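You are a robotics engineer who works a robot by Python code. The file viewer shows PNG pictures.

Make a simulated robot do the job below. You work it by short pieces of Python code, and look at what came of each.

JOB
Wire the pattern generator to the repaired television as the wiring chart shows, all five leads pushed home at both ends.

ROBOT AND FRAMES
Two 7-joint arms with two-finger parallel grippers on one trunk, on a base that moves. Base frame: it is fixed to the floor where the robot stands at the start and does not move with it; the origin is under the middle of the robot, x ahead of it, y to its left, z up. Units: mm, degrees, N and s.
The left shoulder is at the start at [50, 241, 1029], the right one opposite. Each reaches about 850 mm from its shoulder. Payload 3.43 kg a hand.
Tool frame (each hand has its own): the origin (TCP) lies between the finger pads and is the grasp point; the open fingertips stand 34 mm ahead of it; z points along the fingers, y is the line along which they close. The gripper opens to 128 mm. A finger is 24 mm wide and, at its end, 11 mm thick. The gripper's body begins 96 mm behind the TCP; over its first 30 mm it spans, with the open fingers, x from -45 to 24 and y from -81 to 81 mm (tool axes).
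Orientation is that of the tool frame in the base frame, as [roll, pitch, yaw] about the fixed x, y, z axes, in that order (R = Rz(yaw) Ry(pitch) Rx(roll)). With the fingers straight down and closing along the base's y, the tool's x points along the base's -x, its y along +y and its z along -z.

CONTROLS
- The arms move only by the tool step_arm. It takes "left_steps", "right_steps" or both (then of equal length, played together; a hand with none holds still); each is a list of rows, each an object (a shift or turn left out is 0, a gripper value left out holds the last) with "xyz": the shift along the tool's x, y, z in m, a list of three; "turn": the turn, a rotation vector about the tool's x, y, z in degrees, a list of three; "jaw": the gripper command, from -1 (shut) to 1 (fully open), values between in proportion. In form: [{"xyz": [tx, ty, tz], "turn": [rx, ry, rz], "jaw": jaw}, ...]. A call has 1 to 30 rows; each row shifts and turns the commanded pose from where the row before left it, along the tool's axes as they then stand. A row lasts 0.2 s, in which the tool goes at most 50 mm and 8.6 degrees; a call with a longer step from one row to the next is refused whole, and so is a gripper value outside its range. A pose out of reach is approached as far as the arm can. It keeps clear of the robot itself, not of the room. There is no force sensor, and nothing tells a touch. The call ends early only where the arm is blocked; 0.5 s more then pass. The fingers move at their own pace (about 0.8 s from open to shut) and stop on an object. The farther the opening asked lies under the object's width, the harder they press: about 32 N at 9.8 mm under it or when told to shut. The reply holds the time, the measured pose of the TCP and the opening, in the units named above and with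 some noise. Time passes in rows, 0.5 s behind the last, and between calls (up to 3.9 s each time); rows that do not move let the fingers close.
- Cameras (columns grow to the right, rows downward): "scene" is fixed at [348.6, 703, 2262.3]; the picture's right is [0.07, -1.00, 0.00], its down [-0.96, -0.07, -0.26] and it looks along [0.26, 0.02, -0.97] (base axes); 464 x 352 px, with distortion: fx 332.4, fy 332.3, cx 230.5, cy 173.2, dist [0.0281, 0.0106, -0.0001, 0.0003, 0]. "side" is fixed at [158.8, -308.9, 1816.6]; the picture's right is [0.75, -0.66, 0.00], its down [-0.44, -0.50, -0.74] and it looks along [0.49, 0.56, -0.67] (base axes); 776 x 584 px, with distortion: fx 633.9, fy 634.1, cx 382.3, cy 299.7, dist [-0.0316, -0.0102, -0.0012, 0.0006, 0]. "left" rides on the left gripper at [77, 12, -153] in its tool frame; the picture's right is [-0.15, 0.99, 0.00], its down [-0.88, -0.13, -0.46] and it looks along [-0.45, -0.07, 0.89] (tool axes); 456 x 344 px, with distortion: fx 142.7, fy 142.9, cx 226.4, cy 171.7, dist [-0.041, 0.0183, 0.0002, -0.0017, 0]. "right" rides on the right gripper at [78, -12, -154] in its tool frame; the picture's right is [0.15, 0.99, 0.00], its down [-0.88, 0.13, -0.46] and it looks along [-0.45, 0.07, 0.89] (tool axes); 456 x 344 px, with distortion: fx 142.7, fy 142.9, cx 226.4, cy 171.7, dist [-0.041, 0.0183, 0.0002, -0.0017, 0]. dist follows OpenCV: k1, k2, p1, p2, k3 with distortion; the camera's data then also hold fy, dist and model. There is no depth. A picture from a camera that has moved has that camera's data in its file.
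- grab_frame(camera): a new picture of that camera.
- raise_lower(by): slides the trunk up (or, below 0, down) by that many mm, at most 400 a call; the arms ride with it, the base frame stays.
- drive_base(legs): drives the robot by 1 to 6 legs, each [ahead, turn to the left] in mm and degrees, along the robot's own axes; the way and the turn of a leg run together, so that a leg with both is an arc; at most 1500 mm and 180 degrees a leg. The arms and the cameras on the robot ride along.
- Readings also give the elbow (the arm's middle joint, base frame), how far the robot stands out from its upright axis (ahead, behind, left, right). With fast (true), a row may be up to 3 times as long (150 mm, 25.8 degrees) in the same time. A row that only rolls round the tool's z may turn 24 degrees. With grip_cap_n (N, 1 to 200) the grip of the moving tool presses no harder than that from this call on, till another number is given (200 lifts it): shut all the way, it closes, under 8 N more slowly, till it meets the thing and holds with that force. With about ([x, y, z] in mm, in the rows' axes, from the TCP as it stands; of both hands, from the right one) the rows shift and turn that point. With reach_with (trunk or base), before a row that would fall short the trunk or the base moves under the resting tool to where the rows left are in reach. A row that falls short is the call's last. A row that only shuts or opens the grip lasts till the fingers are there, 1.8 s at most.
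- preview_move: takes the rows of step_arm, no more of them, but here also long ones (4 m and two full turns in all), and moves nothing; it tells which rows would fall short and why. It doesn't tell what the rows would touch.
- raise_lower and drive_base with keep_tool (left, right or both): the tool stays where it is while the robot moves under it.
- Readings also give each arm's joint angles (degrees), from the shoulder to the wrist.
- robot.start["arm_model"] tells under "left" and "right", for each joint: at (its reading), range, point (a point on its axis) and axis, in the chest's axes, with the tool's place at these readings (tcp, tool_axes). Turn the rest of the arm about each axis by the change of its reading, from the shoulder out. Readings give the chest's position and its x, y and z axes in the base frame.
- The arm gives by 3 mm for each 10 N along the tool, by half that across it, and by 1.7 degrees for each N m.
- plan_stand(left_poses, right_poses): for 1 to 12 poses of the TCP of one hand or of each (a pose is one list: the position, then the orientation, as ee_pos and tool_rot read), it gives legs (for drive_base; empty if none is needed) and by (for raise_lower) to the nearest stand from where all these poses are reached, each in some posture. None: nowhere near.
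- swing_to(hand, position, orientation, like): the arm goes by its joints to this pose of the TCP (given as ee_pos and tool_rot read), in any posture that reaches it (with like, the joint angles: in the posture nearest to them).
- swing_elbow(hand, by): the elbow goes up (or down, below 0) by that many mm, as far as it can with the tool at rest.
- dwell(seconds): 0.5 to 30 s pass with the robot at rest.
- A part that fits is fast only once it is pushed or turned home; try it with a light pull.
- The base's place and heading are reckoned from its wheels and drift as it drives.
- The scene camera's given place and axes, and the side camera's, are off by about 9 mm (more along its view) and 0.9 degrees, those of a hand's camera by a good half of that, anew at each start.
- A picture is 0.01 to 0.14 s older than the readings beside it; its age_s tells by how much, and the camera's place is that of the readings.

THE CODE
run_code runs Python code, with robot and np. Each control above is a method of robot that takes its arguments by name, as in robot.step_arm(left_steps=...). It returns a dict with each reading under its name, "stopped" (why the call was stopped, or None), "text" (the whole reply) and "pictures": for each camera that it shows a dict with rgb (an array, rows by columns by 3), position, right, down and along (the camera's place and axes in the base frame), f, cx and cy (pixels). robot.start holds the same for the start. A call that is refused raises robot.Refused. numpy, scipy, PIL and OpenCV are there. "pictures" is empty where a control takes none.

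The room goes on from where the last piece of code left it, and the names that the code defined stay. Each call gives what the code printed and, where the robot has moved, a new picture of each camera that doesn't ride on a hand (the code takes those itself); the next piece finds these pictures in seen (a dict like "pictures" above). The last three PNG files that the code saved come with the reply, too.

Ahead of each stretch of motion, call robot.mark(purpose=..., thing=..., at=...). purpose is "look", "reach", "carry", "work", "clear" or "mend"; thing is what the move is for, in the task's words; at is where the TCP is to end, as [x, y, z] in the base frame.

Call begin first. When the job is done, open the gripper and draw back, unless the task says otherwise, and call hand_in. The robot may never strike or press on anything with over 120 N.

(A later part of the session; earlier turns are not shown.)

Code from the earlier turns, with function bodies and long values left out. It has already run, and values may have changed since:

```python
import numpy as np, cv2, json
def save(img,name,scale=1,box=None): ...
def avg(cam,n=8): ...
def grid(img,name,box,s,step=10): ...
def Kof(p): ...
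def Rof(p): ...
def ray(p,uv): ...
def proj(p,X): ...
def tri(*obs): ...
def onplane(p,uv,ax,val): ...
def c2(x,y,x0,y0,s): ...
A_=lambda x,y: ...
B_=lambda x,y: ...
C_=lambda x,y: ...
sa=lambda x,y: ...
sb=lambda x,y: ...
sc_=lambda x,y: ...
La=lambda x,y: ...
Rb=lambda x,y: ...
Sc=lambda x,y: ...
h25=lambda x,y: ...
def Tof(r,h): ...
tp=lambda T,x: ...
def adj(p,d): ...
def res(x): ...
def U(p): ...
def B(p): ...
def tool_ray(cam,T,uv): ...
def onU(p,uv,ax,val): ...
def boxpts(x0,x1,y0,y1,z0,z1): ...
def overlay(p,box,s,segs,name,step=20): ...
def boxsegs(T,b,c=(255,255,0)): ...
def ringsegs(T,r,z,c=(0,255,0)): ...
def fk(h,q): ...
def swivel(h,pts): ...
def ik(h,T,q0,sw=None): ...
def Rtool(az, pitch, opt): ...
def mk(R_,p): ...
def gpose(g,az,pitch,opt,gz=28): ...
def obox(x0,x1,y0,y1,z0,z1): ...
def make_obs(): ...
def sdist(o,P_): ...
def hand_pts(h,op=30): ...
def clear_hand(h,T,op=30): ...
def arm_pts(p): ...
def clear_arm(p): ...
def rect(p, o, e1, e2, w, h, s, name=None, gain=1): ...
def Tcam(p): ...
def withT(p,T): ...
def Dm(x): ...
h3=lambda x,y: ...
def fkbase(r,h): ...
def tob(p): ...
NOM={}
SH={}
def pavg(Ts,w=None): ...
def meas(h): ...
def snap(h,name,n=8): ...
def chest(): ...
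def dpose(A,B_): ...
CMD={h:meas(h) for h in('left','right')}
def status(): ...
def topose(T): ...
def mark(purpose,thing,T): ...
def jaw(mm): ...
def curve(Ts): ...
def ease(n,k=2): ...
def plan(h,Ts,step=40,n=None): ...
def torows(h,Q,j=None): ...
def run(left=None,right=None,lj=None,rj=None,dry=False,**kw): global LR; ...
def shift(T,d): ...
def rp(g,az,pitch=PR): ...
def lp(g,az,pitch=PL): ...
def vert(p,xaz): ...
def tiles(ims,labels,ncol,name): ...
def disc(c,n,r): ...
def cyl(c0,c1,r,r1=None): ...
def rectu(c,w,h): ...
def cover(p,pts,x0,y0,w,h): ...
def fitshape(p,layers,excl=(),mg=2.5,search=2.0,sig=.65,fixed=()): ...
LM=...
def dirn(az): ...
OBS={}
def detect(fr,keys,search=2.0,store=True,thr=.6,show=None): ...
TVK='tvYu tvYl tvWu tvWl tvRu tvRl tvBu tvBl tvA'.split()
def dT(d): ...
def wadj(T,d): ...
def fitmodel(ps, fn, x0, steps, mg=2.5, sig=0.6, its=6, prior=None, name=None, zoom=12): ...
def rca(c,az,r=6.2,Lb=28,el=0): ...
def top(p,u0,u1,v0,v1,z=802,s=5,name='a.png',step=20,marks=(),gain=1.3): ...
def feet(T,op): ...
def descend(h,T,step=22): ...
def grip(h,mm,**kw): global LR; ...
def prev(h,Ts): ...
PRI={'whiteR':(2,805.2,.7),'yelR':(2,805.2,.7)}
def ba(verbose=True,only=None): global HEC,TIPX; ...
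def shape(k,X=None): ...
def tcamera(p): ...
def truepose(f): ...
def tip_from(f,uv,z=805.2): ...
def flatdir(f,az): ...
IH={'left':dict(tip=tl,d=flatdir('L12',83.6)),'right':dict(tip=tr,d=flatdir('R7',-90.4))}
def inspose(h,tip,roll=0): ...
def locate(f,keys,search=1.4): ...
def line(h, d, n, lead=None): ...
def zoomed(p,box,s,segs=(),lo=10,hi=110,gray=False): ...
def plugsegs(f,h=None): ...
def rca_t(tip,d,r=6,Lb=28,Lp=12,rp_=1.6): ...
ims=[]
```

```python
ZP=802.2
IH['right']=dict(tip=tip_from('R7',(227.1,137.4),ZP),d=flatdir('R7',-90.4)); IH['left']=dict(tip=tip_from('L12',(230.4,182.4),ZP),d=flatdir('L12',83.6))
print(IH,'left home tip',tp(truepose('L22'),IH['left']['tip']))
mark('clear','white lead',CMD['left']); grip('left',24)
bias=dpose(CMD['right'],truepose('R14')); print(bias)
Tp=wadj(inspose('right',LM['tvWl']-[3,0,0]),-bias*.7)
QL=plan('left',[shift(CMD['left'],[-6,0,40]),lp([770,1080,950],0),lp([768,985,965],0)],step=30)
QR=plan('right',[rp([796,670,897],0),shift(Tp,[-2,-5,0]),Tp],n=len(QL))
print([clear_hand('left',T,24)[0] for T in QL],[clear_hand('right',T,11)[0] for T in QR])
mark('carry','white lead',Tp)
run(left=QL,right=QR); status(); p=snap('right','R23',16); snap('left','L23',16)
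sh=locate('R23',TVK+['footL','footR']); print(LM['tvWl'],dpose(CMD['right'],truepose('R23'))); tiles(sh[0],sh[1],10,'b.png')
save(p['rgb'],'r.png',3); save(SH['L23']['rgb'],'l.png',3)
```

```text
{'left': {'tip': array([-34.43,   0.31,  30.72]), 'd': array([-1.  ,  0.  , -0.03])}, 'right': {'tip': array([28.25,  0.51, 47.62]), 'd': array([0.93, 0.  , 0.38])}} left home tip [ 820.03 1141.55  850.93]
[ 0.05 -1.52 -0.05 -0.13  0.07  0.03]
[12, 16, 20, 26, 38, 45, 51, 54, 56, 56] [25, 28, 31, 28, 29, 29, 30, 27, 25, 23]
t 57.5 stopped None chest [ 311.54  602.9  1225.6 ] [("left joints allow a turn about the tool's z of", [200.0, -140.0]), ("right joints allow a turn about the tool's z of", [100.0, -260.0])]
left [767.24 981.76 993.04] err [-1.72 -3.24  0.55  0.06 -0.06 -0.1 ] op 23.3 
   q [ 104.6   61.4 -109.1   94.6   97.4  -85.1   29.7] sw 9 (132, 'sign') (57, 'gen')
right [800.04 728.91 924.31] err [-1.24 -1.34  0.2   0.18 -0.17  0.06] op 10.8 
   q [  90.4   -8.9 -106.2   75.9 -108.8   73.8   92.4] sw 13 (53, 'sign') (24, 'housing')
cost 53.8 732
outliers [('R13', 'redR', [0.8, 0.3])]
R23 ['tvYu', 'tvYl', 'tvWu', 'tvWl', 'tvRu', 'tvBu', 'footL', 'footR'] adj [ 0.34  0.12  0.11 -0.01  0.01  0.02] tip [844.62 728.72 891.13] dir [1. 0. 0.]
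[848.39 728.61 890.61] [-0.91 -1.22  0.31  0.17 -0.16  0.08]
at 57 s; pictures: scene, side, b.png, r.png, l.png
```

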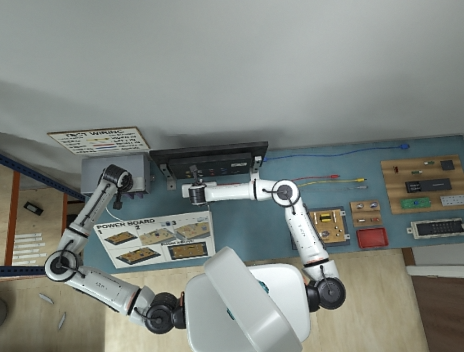

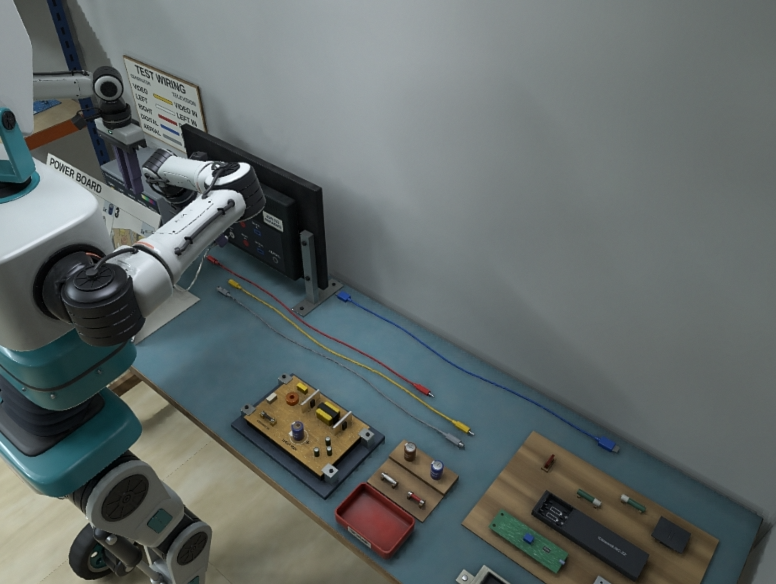

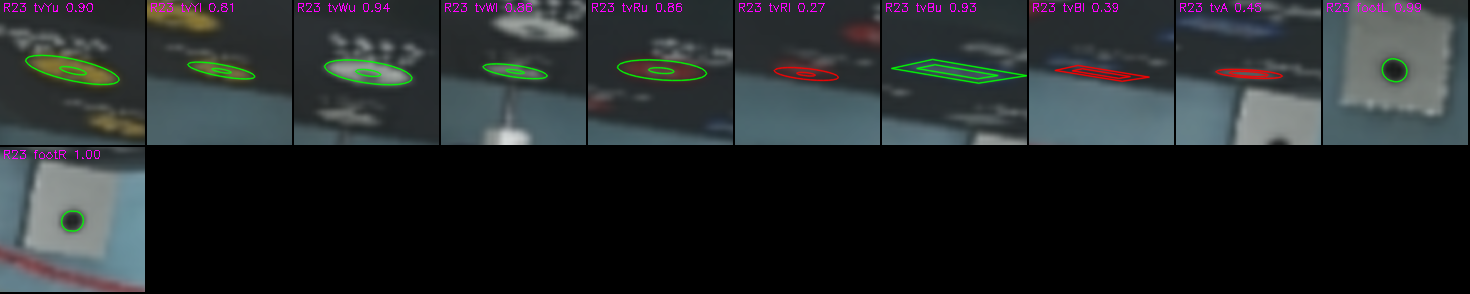

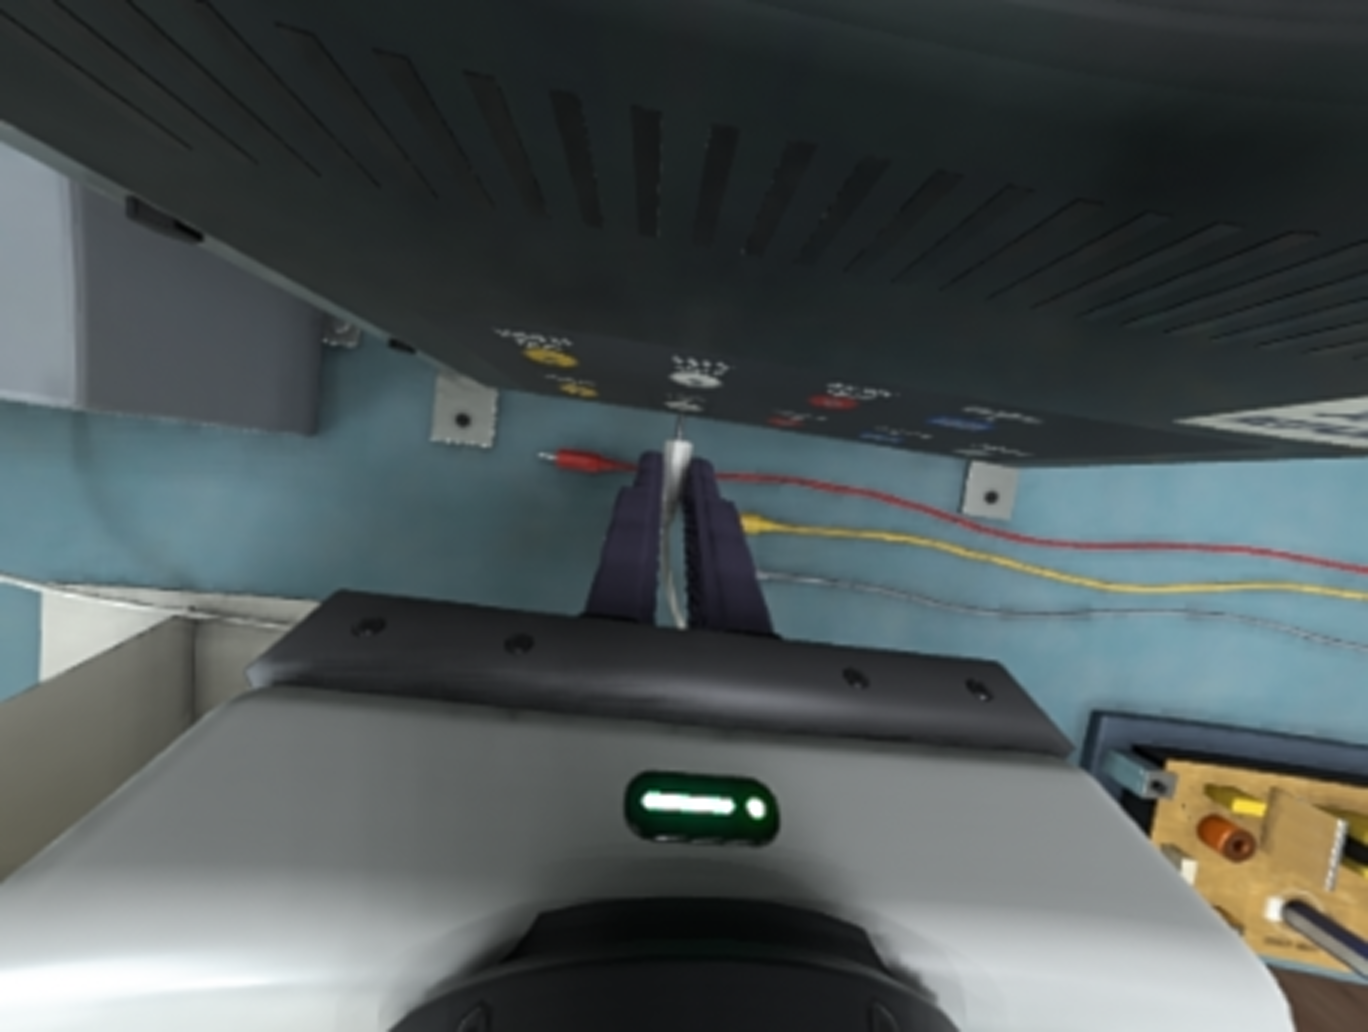

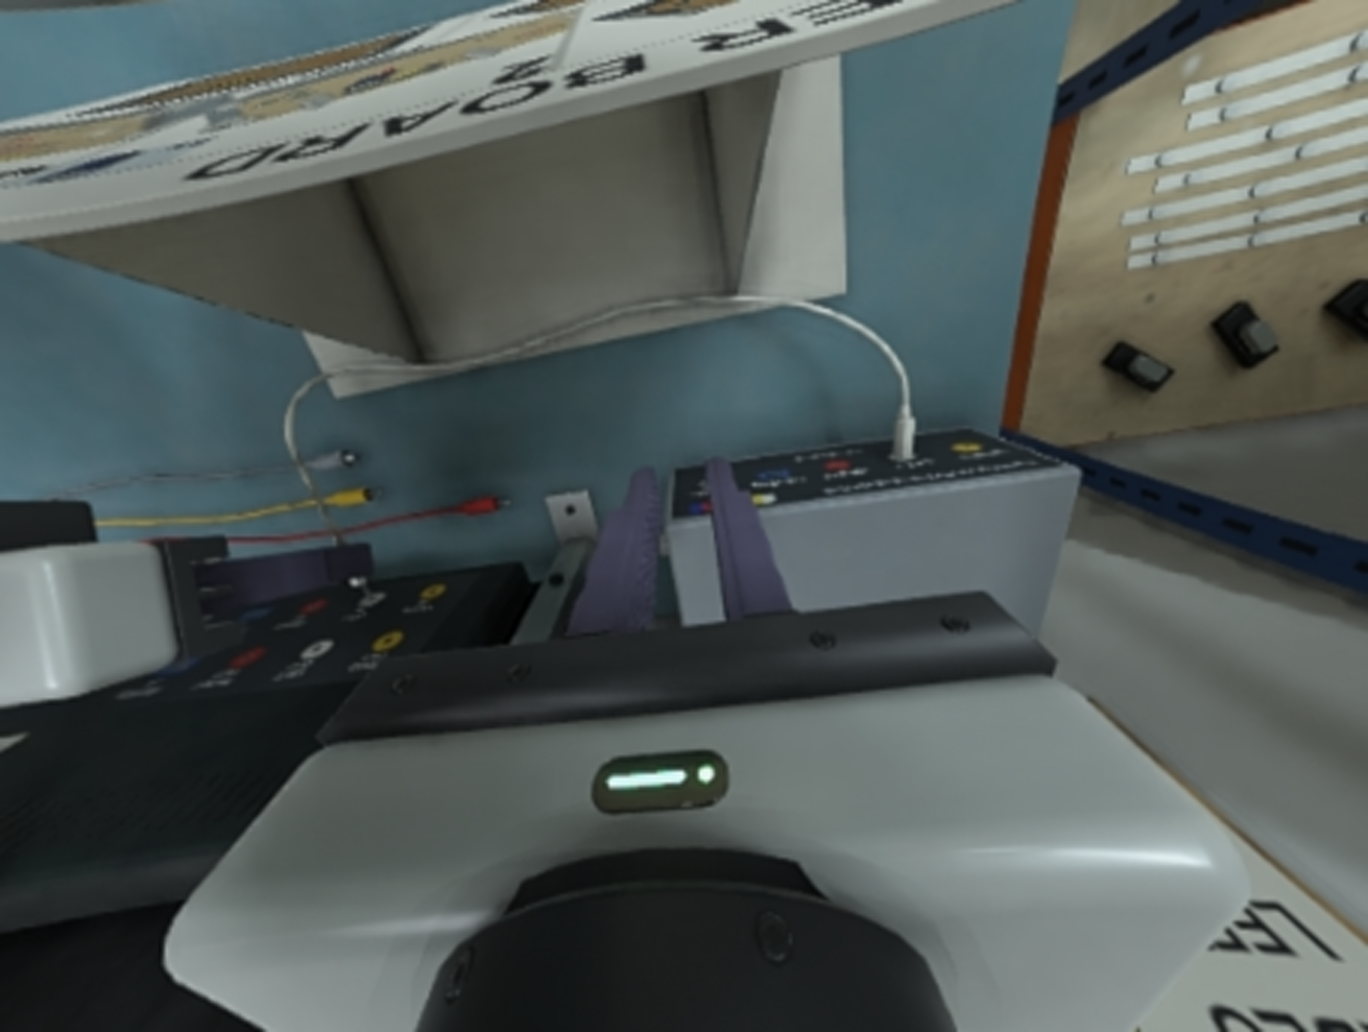

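```python
detect('L23',['tvYl','tvYu','tvWu','tvRl','tvRu','footL','screwL','genY','genR','genB','yelL'],search=1.4,thr=.75); ba(False)
sg=plugsegs('R23')+[(l,(0,255,0)) for l in shape('tvWl')[0]]
snap('side','S23',10); a=np.round(proj(SH['S23'],LM['tvWl'])).astype(int); bx=(a[0]-20,a[1]-12,a[0]+12,a[1]+16)
tiles([zoomed(SH['L23'],(106,184,138,208),15,[],0,220),zoomed(SH['S23'],bx,15,[],0,220),zoomed(SH['R23'],(212,128,244,152),15,[],0,200),zoomed(SH['L23'],(106,184,138,208),15,sg,0,220),zoomed(SH['S23'],bx,15,sg,0,220),zoomed(SH['R23'],(212,128,244,152),15,sg,0,200)],['']*6,3,'a.png')
```

```text
cost 56.4 758
outliers [('R13', 'redR', [0.7, 0.3])]
at 57 s; pictures: a.png
```

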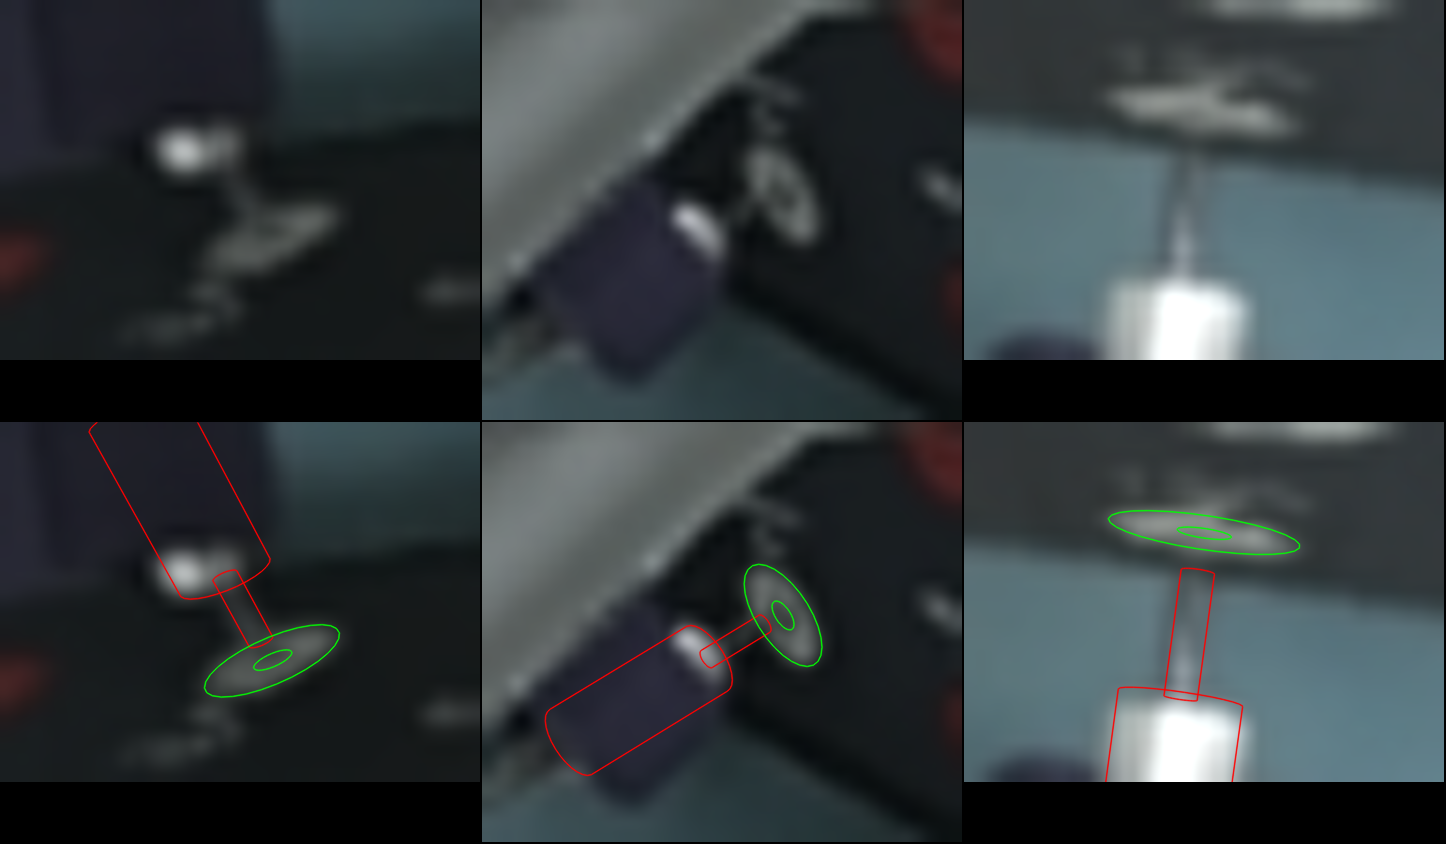

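```python
mark('work','white lead',shift(CMD['right'],[8,0,0]))
run(right=line('right',[8,0,0],4,[0,-.4,-.5])); status(); p=snap('right','R24',12)
sh=locate('R24',TVK[:3]+['tvRu','tvBu','footL','footR']); print(LM['tvWl'],dpose(CMD['right'],truepose('R24')))
tiles([zoomed(p,(212,128,244,178),12,[],0,200)],[''],1,'a.png')
```

```text
t 58.7 stopped None chest [ 312.09  603.11 1225.3 ] [("right joints allow a turn about the tool's z of", [100.0, -260.0])]
left [767.44 982.6  992.92] err [-1.52 -2.4   0.44  0.   -0.12 -0.04] op 23.3 
   q [ 104.6   61.4 -109.1   94.5   97.5  -85.1   29.5] sw 9 (132, 'sign') (57, 'gen')
right [807.4  728.49 924.76] err [-1.88 -1.36  1.16  0.13  0.12  0.03] op 10.8 
   q [  90.1   -9.1 -106.    73.9 -108.3   73.3   90.6] sw 13 (58, 'sign') (17, 'housing')
cost 58.3 776
outliers [('R13', 'redR', [0.8, 0.3])]
R24 ['tvYu', 'tvWu', 'tvRu', 'tvBu', 'footL', 'footR'] adj [ 0.34  0.25 -0.44  0.01 -0.01  0.03] tip [851.83 728.4  890.82] dir [ 1.  0. -0.]
[848.28 728.51 890.77] [-1.54 -1.11  0.71  0.14  0.11  0.07]
at 59 s; pictures: scene, side, a.png
```

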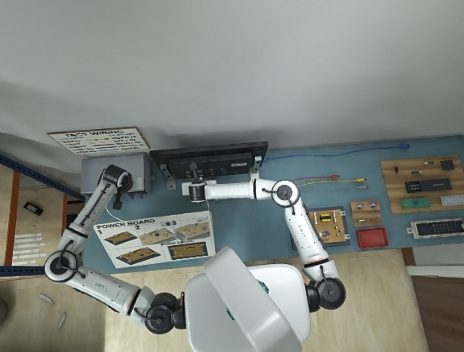

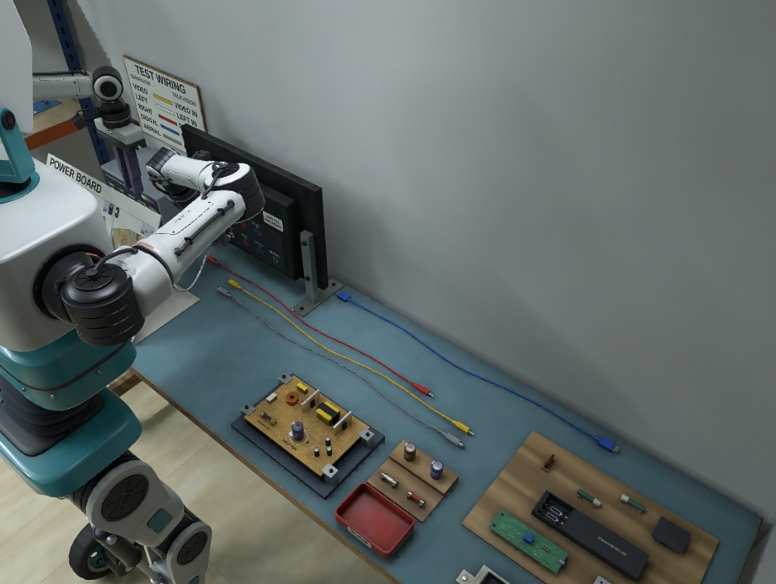

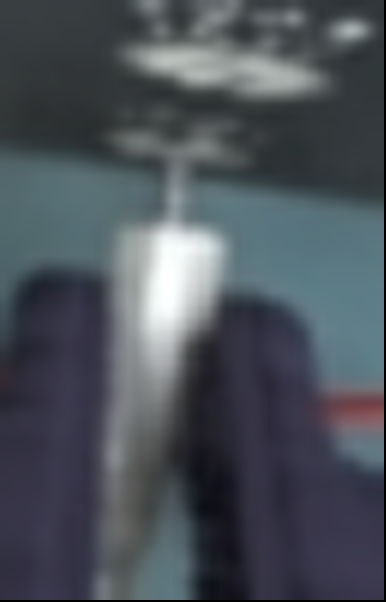

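```python
mark('work','white lead',shift(CMD['right'],[15,0,-1.2]))
run(right=line('right',[15,0,-1.2],6)); status(); p=snap('right','R25',12)
sh=locate('R25',['tvYu','tvWu','footL','footR']); print(LM['tvWl'],dpose(CMD['right'],truepose('R25')))
snap('left','L25',12)
tiles([zoomed(p,(212,128,244,178),12,[],0,200),zoomed(p,(212,128,244,178),12,plugsegs('R25')+[(l,(0,255,0)) for l in shape('tvWl')[0]],0,200),zoomed(SH['L25'],(106,184,138,208),15,[],0,220)],['']*3,3,'a.png')
```

```text
t 60.1 stopped None chest [ 310.11  602.83 1225.8 ] [("right joints allow a turn about the tool's z of", [90.0, -260.0])]
left [766.96 983.25 992.7 ] err [-2.   -1.75  0.22 -0.04 -0.11 -0.06] op 23.3 
   q [ 104.6   61.4 -109.1   94.5   97.4  -85.    29.5] sw 9 (132, 'sign') (57, 'gen')
right [818.36 729.32 924.38] err [-5.92 -0.54  1.98  0.04  0.46  0.11] op 10.8 
   q [  89.7   -9.7 -105.8   70.7 -107.5   73.    87.8] sw 13 (65, 'sign') (6, 'housing')
cost 60.1 790
outliers [('R13', 'redR', [0.8, 0.3])]
R25 ['tvYu', 'tvWu', 'footL', 'footR'] adj [-0.48 -0.45 -0.17 -0.01 -0.   -0.03] tip [861.77 728.48 890.45] dir [ 1.    0.   -0.01]
[848.32 728.57 890.77] [-6.4  -0.99  1.81  0.03  0.46  0.09]
at 60 s; pictures: scene, side, a.png
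```

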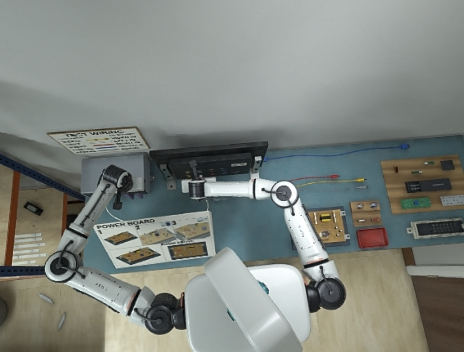

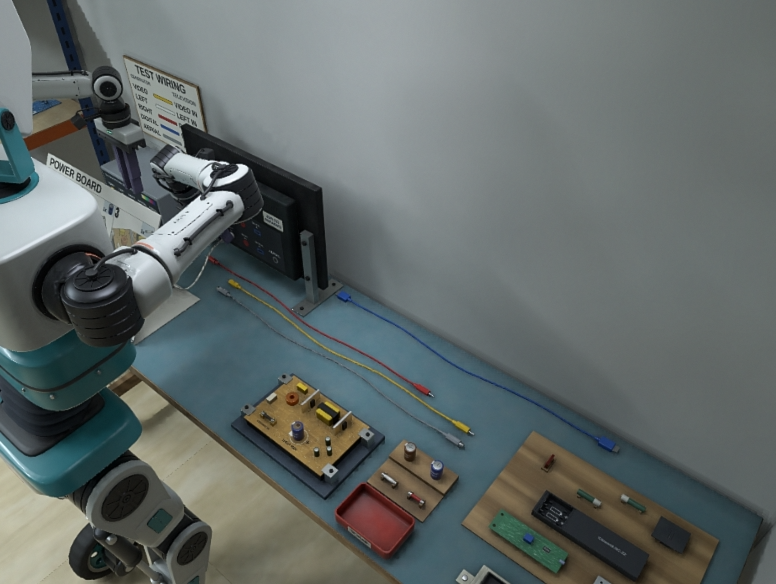

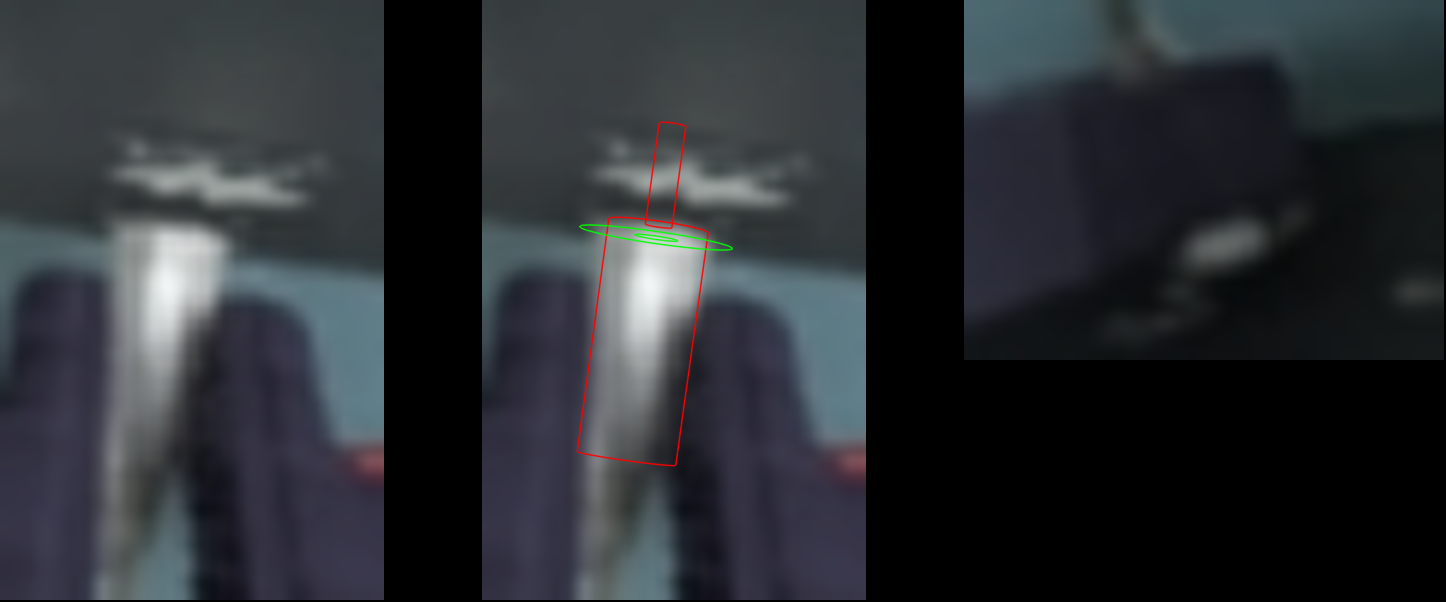

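```python
mark('work','white lead',shift(CMD['right'],[-7.5,0,1.5]))
run(right=line('right',[-7.5,0,1.5],3)); p=snap('right','R26',8)
sh=locate('R26',['tvYu','tvWu','footL','footR']); print(dpose(CMD['right'],truepose('R26')),OBS['R25','footR'],OBS['R26','footR'])
def coax(c,az,r=6.2,Lb=28):
    d=dirn(az); c=np.array(c,float)
    return [cyl(c-(Lb/2+8)*d,c-(Lb/2+22)*d,2.2),cyl(c-Lb/2*d,c-(Lb/2+9)*d,3.8,3.2),cyl(c+Lb/2*d,c+(Lb/2+11)*d,4.5),cyl(c-Lb/2*d,c+Lb/2*d,r)]
a=top(SH['R5'],730,810,-30,70,ZP,6,None,10); b=top(SH['R14'],730,810,630,730,ZP,6,None,10); c=top(SH['R6'],730,810,-30,70,ZP,6,None,10); d=top(SH['L5'],730,810,630,730,ZP,6,None,10)
tiles([a,b,c,d],['']*4,2,'a.png')
```

```text
cost 61.0 804
outliers [('R13', 'redR', [0.8, 0.3])]
R26 ['tvYu', 'tvWu', 'footL', 'footR'] adj [-0.16  0.03 -0.11  0.01  0.02 -0.02] tip [861.83 728.58 890.49] dir [1. 0. 0.]
[ 0.79 -0.93 -0.14  0.15 -0.18  0.05] [328.41 172.48] [328.79 172.83]
at 61 s; pictures: scene, side, a.png
```

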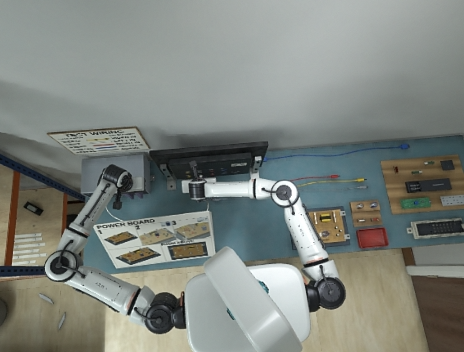

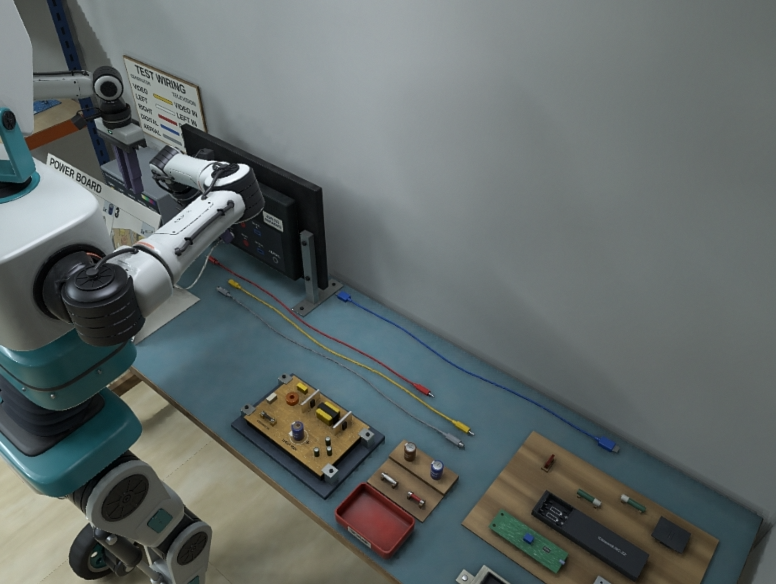

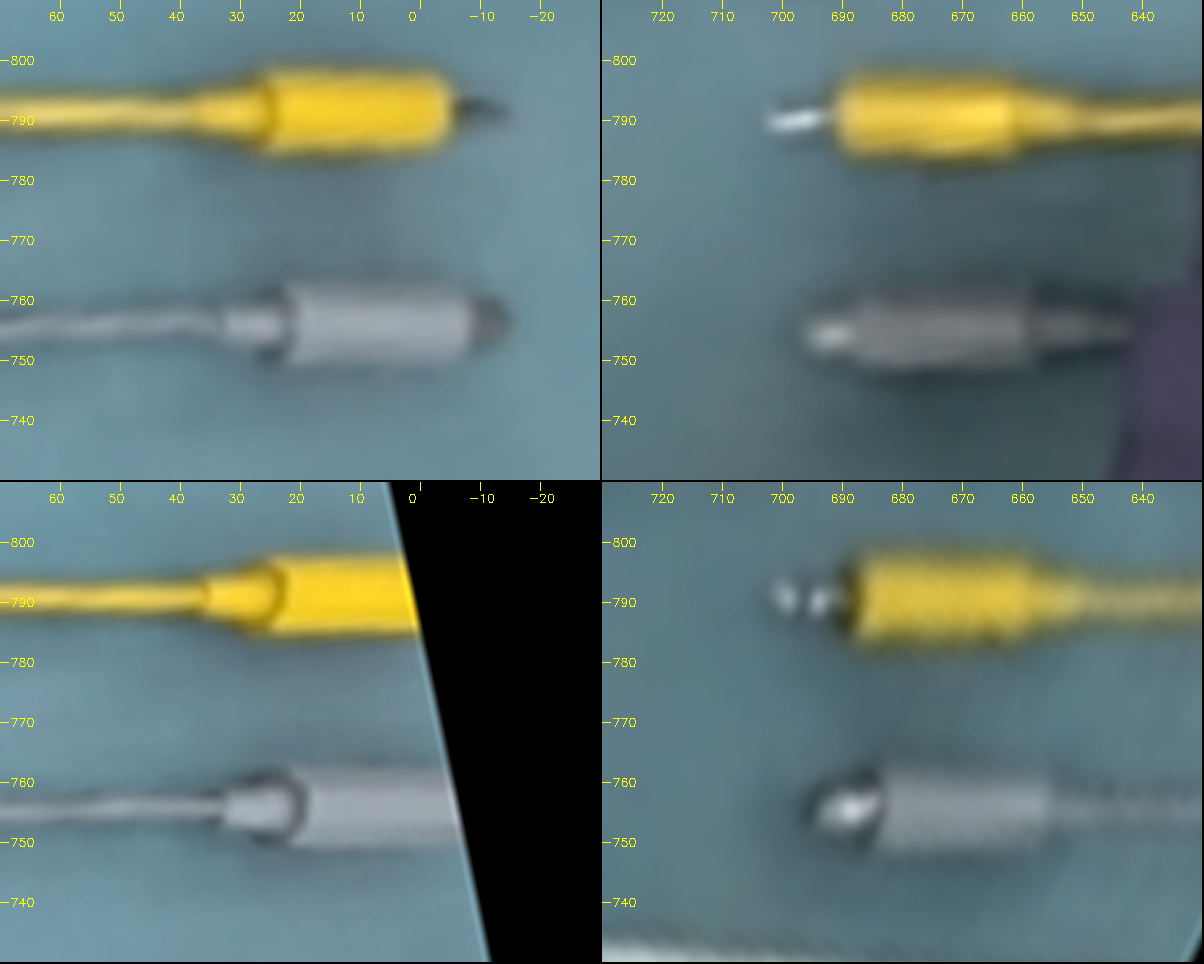

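```python
mark('clear','white lead',shift(CMD['right'],[-14,0,40])); grip('right',23)
Th=rp([756,14.5,850],-90)
QR=plan('right',[shift(CMD['right'],[-14,-6,42]),rp([790,600,965],-3),rp([765,330,965],-42),rp([757,80,915],-82),Th],step=42)
print(len(QR),[clear_hand('right',T,23)[0] for T in QR]); prev('right',QR)
assert min(clear_hand('right',T,23)[0] for T in QR)>8
mark('reach','grey aerial lead',Th)
run(right=QR); status(); p=snap('right','R27'); snap('scene','C27',4)
x=fitmodel(p,lambda x:(coax([x[0],x[1],ZP],x[2]),[]),[756,8.5,-90],[.4,.4,1.5],name='a.png',mg=1.5); print(x)
top(p,720,810,-40,70,ZP,6,'b.png',10)
```

```text
21 [12, 20, 29, 35, 41, 44, 47, 52, 70, 84, 93, 113, 114, 108, 100, 92, 82, 77, 82, 84, 85]
every row is in reach
t 66.4 stopped None chest [ 312.28  604.29 1225.5 ] [("right joints allow a turn about the tool's z of", [60.0, -280.0])]
left [768.6  982.31 992.1 ] err [-0.36 -2.69 -0.38 -0.06 -0.1  -0.14] op 23.3 
   q [ 106.2   61.1 -111.1   94.5   98.2  -84.3   29.4] sw 10 (134, 'screen') (56, 'gen')
right [756.63  21.84 877.06] err [ 0.63 -1.34 -2.43  0.25  0.03  0.08] op 22.9 
   q [  92.2   73.4 -117.    83.9 -109.1   71.3  109.8] sw 20 (169, 'wall') (86, 'board')
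[754.81   8.19 -90.55]
at 66 s; pictures: scene, side, a.png, b.png
```

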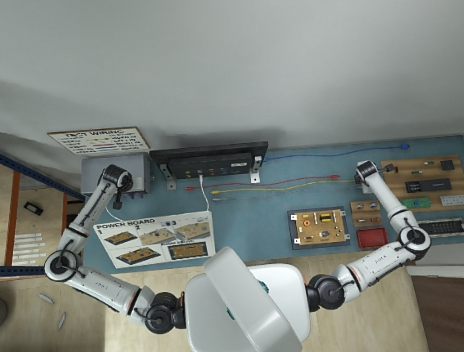

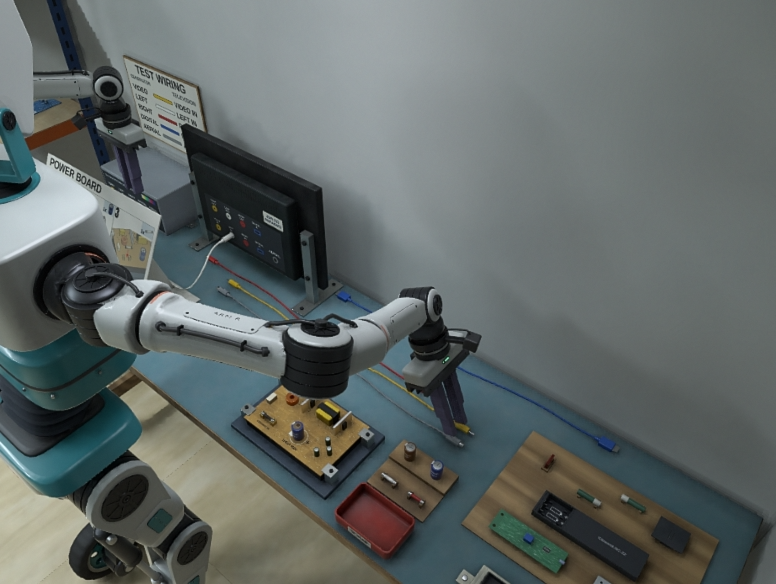

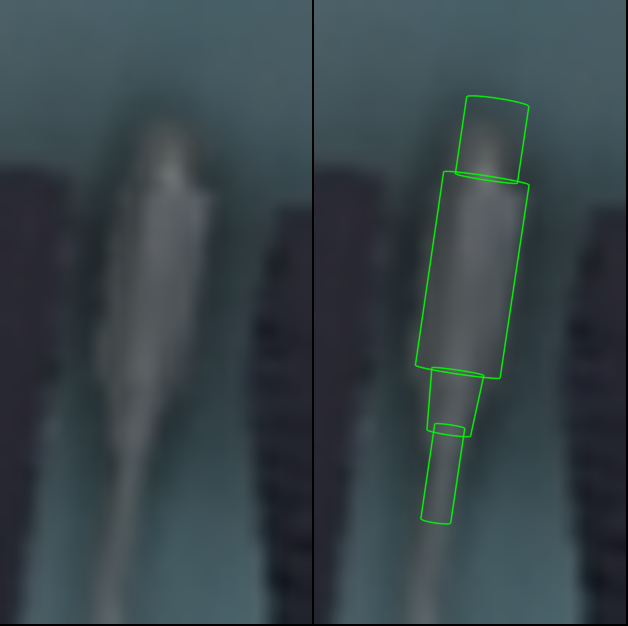

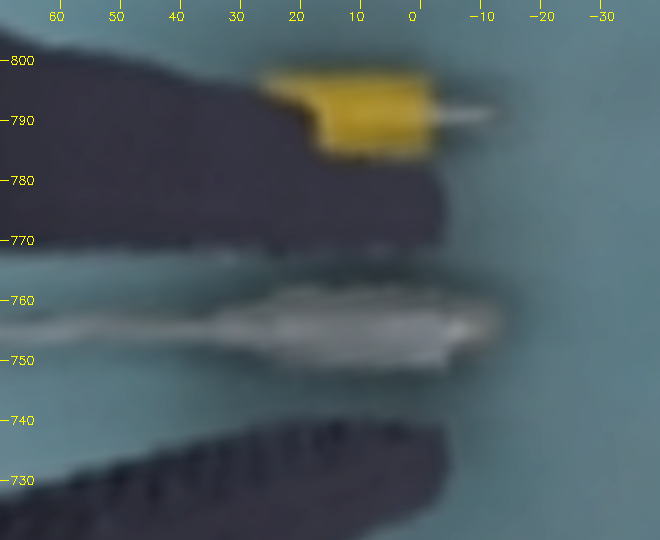

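```python
Tg=rp([755.0,15.8,804.0],-90.4); mark('reach','grey aerial lead',Tg)
run(right=descend('right',Tg)); status(); snap('right','R28',12)
T=meas('right'); 
if abs(T[2,3]-835.8)<1.5:
    grip('right',0); status(); snap('right','R29',12)
    tiles([zoomed(SH[f],(210,132,242,180),14,[],10,160) for f in('R28','R29')],['']*2,2,'a.png')
```

```text
t 67.6 stopped None chest [ 311.84  604.67 1225.6 ] [("right joints allow a turn about the tool's z of", [60.0, -280.0])]
left [768.25 982.64 992.17] err [-0.71 -2.36 -0.31 -0.04 -0.12 -0.09] op 23.3 
   q [ 106.2   61.1 -111.1   94.5   98.2  -84.3   29.4] sw 10 (134, 'sign') (56, 'gen')
right [755.09  23.58 835.88] err [ 0.02 -0.91  2.39 -0.06 -0.06 -0.06] op 22.8 
   q [  86.2   70.3 -117.8   80.4 -109.5   65.4  112.7] sw 24 (165, 'board') (55, 'board')
t 68.4 stopped None chest [ 311.39  604.44 1225.2 ] [("right joints allow a turn about the tool's z of", [60.0, -280.0])]
left [768.24 982.73 991.96] err [-0.72 -2.27 -0.52 -0.08 -0.07 -0.13] op 23.3 
   q [ 106.2   61.1 -111.1   94.5   98.2  -84.3   29.4] sw 10 (133, 'sign') (56, 'gen')
right [754.61  23.84 836.11] err [-0.45 -0.65  2.62 -0.09 -0.09  0.02] op 11.6 
   q [  86.2   70.3 -117.8   80.6 -109.7   65.5  112.9] sw 24 (165, 'board') (55, 'board')
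at 68 s; pictures: scene, side, a.png
```

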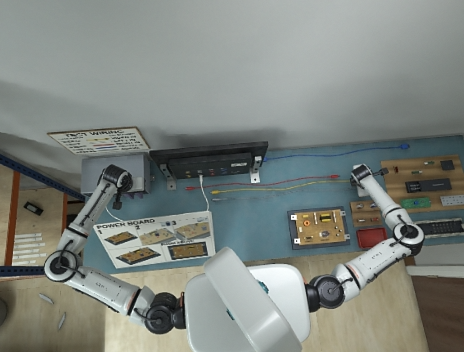

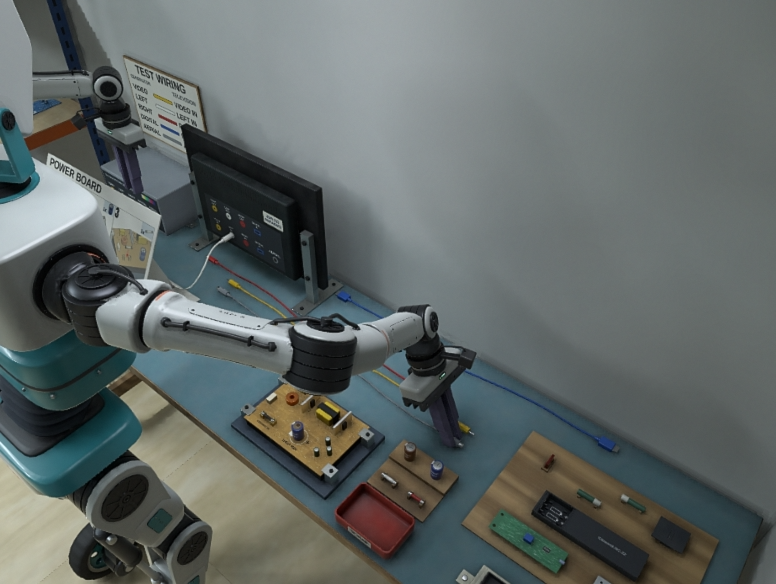

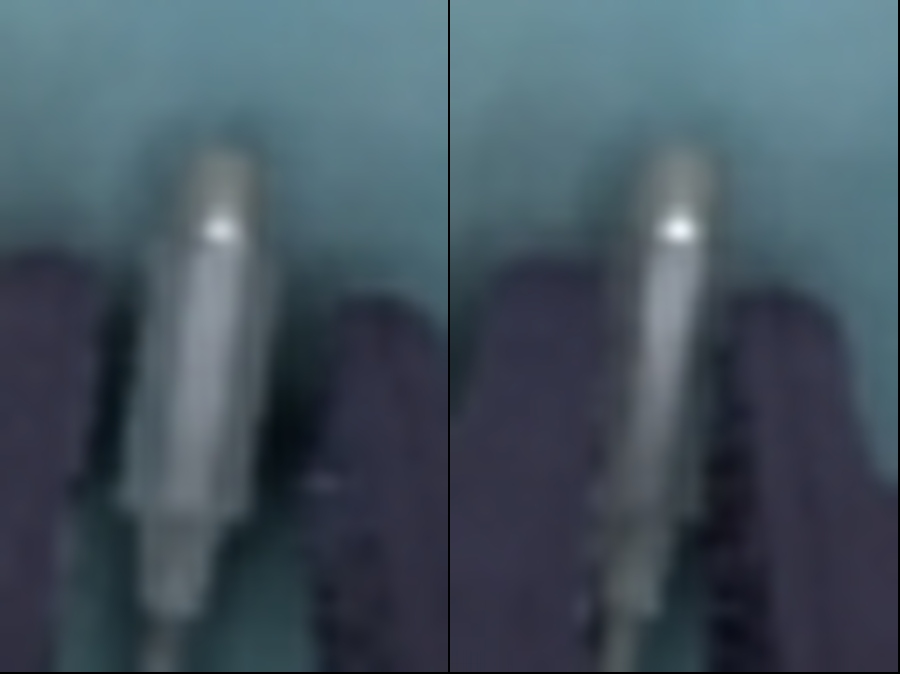

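```python
IH['right']=dict(tip=tip_from('R29',(226.1,141.6),ZP+.5),d=flatdir('R29',-90.4),Lp=10); print(IH['right'])
QL=plan('left',[lp([766,790,980],8),lp([748,620,965],48),lp([738,505,885],82)],step=40)
QR=plan('right',[rp([748,5,860],-89),rp([655,-65,1060],-80)],n=len(QL)-4)
print(len(QL),[clear_hand('left',T,24)[0] for T in QL]); prev('left',QL); prev('right',QR)
mark('carry','grey aerial lead',QR[-1])
run(left=QL,right=QR); status(); p=snap('left','L30'); snap('right','R30')
save(p['rgb'],'l.png',2.5); top(p,690,810,440,560,ZP,6,'b.png',10)
```

```text
{'tip': array([22.7 , -0.08, 45.27]), 'd': array([0.93, 0.  , 0.38]), 'Lp': 10}
18 [57, 60, 56, 44, 46, 46, 45, 45, 45, 43, 40, 37, 34, 33, 35, 37, 39, 40]
every row is in reach
every row is in reach
t 72.5 stopped None chest [ 312.53  602.73 1224.5 ] [("left joints allow a turn about the tool's z of", [330.0, -10.0]), ("right joints allow a turn about the tool's z of", [100.0, -240.0])]
left [736.71 503.98 911.94] err [-1.42 -1.97 -0.54  0.22  0.18  0.17] op 23.3 
   q [  96.5  -10.1 -112.9   72.9  104.8  -67.6  159.1] sw 23 (95, 'housing') (42, 'housing')
right [ 653.93  -57.99 1088.94] err [ 0.44 -1.54 -0.56  0.27 -0.14 -0.22] op 11.6 
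   q [ 117.1   98.9  -97.6   96.1 -114.2  103.9   72.7] sw -16 (287, 'wall') (245, 'board')
at 72 s; pictures: scene, side, l.png, b.png
```

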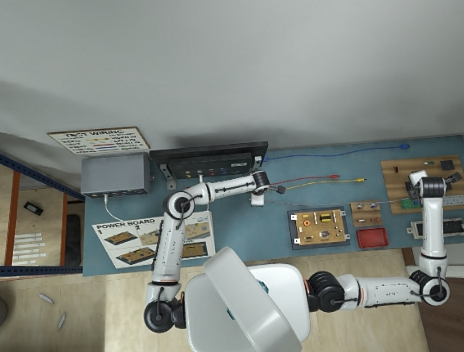

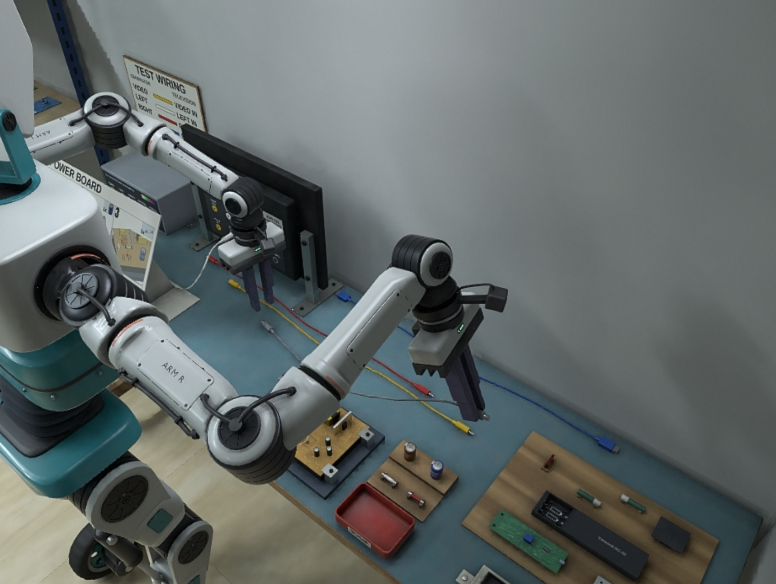

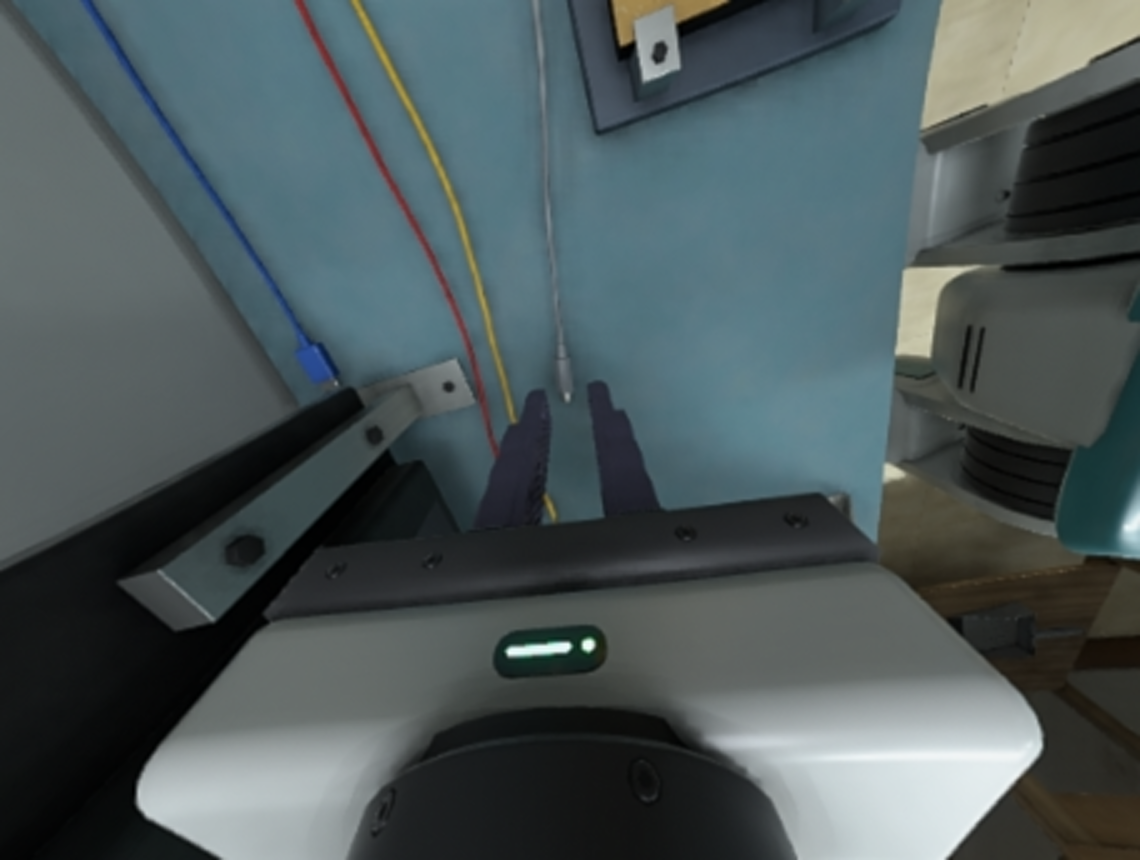

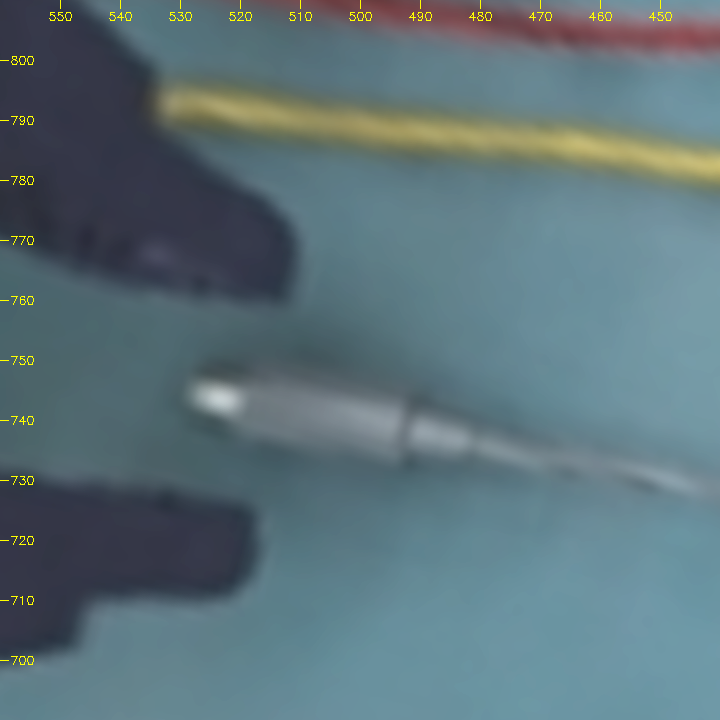

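```python
Tg=lp(np.array([741,504.5,804.3])-6*dirn(80.5)+[.5,1,0],80.5); mark('reach','grey aerial lead',Tg)
run(left=descend('left',Tg)); status(); snap('left','L31',12)
if abs(meas('left')[2,3]-833.6)<1.5:
    grip('left',0); status(); snap('left','L32',12)
    for f in('L31','L32'): detect(f,['footR'],search=1.4)
    tiles([zoomed(SH[f],(212,145,244,190),14,[],10,160) for f in('L31','L32')],['']*2,2,'a.png')
```

```text
t 73.9 stopped None chest [ 312.15  602.9  1224.6 ] [("left joints allow a turn about the tool's z of", [320.0, -20.0])]
left [742.65 500.97 833.4 ] err [ 1.98  0.44  1.61 -0.24 -0.02  0.35] op 23.5 
   q [  86.3  -12.9 -117.1   65.    99.2  -62.7  155.4] sw 21 (43, 'sign') (36, 'housing')
right [ 653.77  -57.87 1089.33] err [ 0.28 -1.42 -0.17  0.27 -0.2  -0.2 ] op 11.6 
   q [ 117.1   98.9  -97.6   96.1 -114.2  103.9   72.7] sw -16 (288, 'wall') (245, 'board')
t 74.7 stopped None chest [ 312.04  602.81 1224.5 ] [("left joints allow a turn about the tool's z of", [320.0, -20.0])]
left [740.62 501.   833.59] err [-0.05  0.47  1.81 -0.15 -0.05  0.23] op 11.6 
   q [  86.4  -12.9 -117.2   65.2   99.2  -62.7  155.6] sw 21 (44, 'sign') (38, 'housing')
right [ 653.55  -57.93 1089.13] err [ 0.06 -1.48 -0.37  0.27 -0.2  -0.21] op 11.6 
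   q [ 117.1   98.9  -97.6   96.1 -114.2  103.9   72.7] sw -16 (288, 'wall') (245, 'board')
at 75 s; pictures: scene, side, a.png
```

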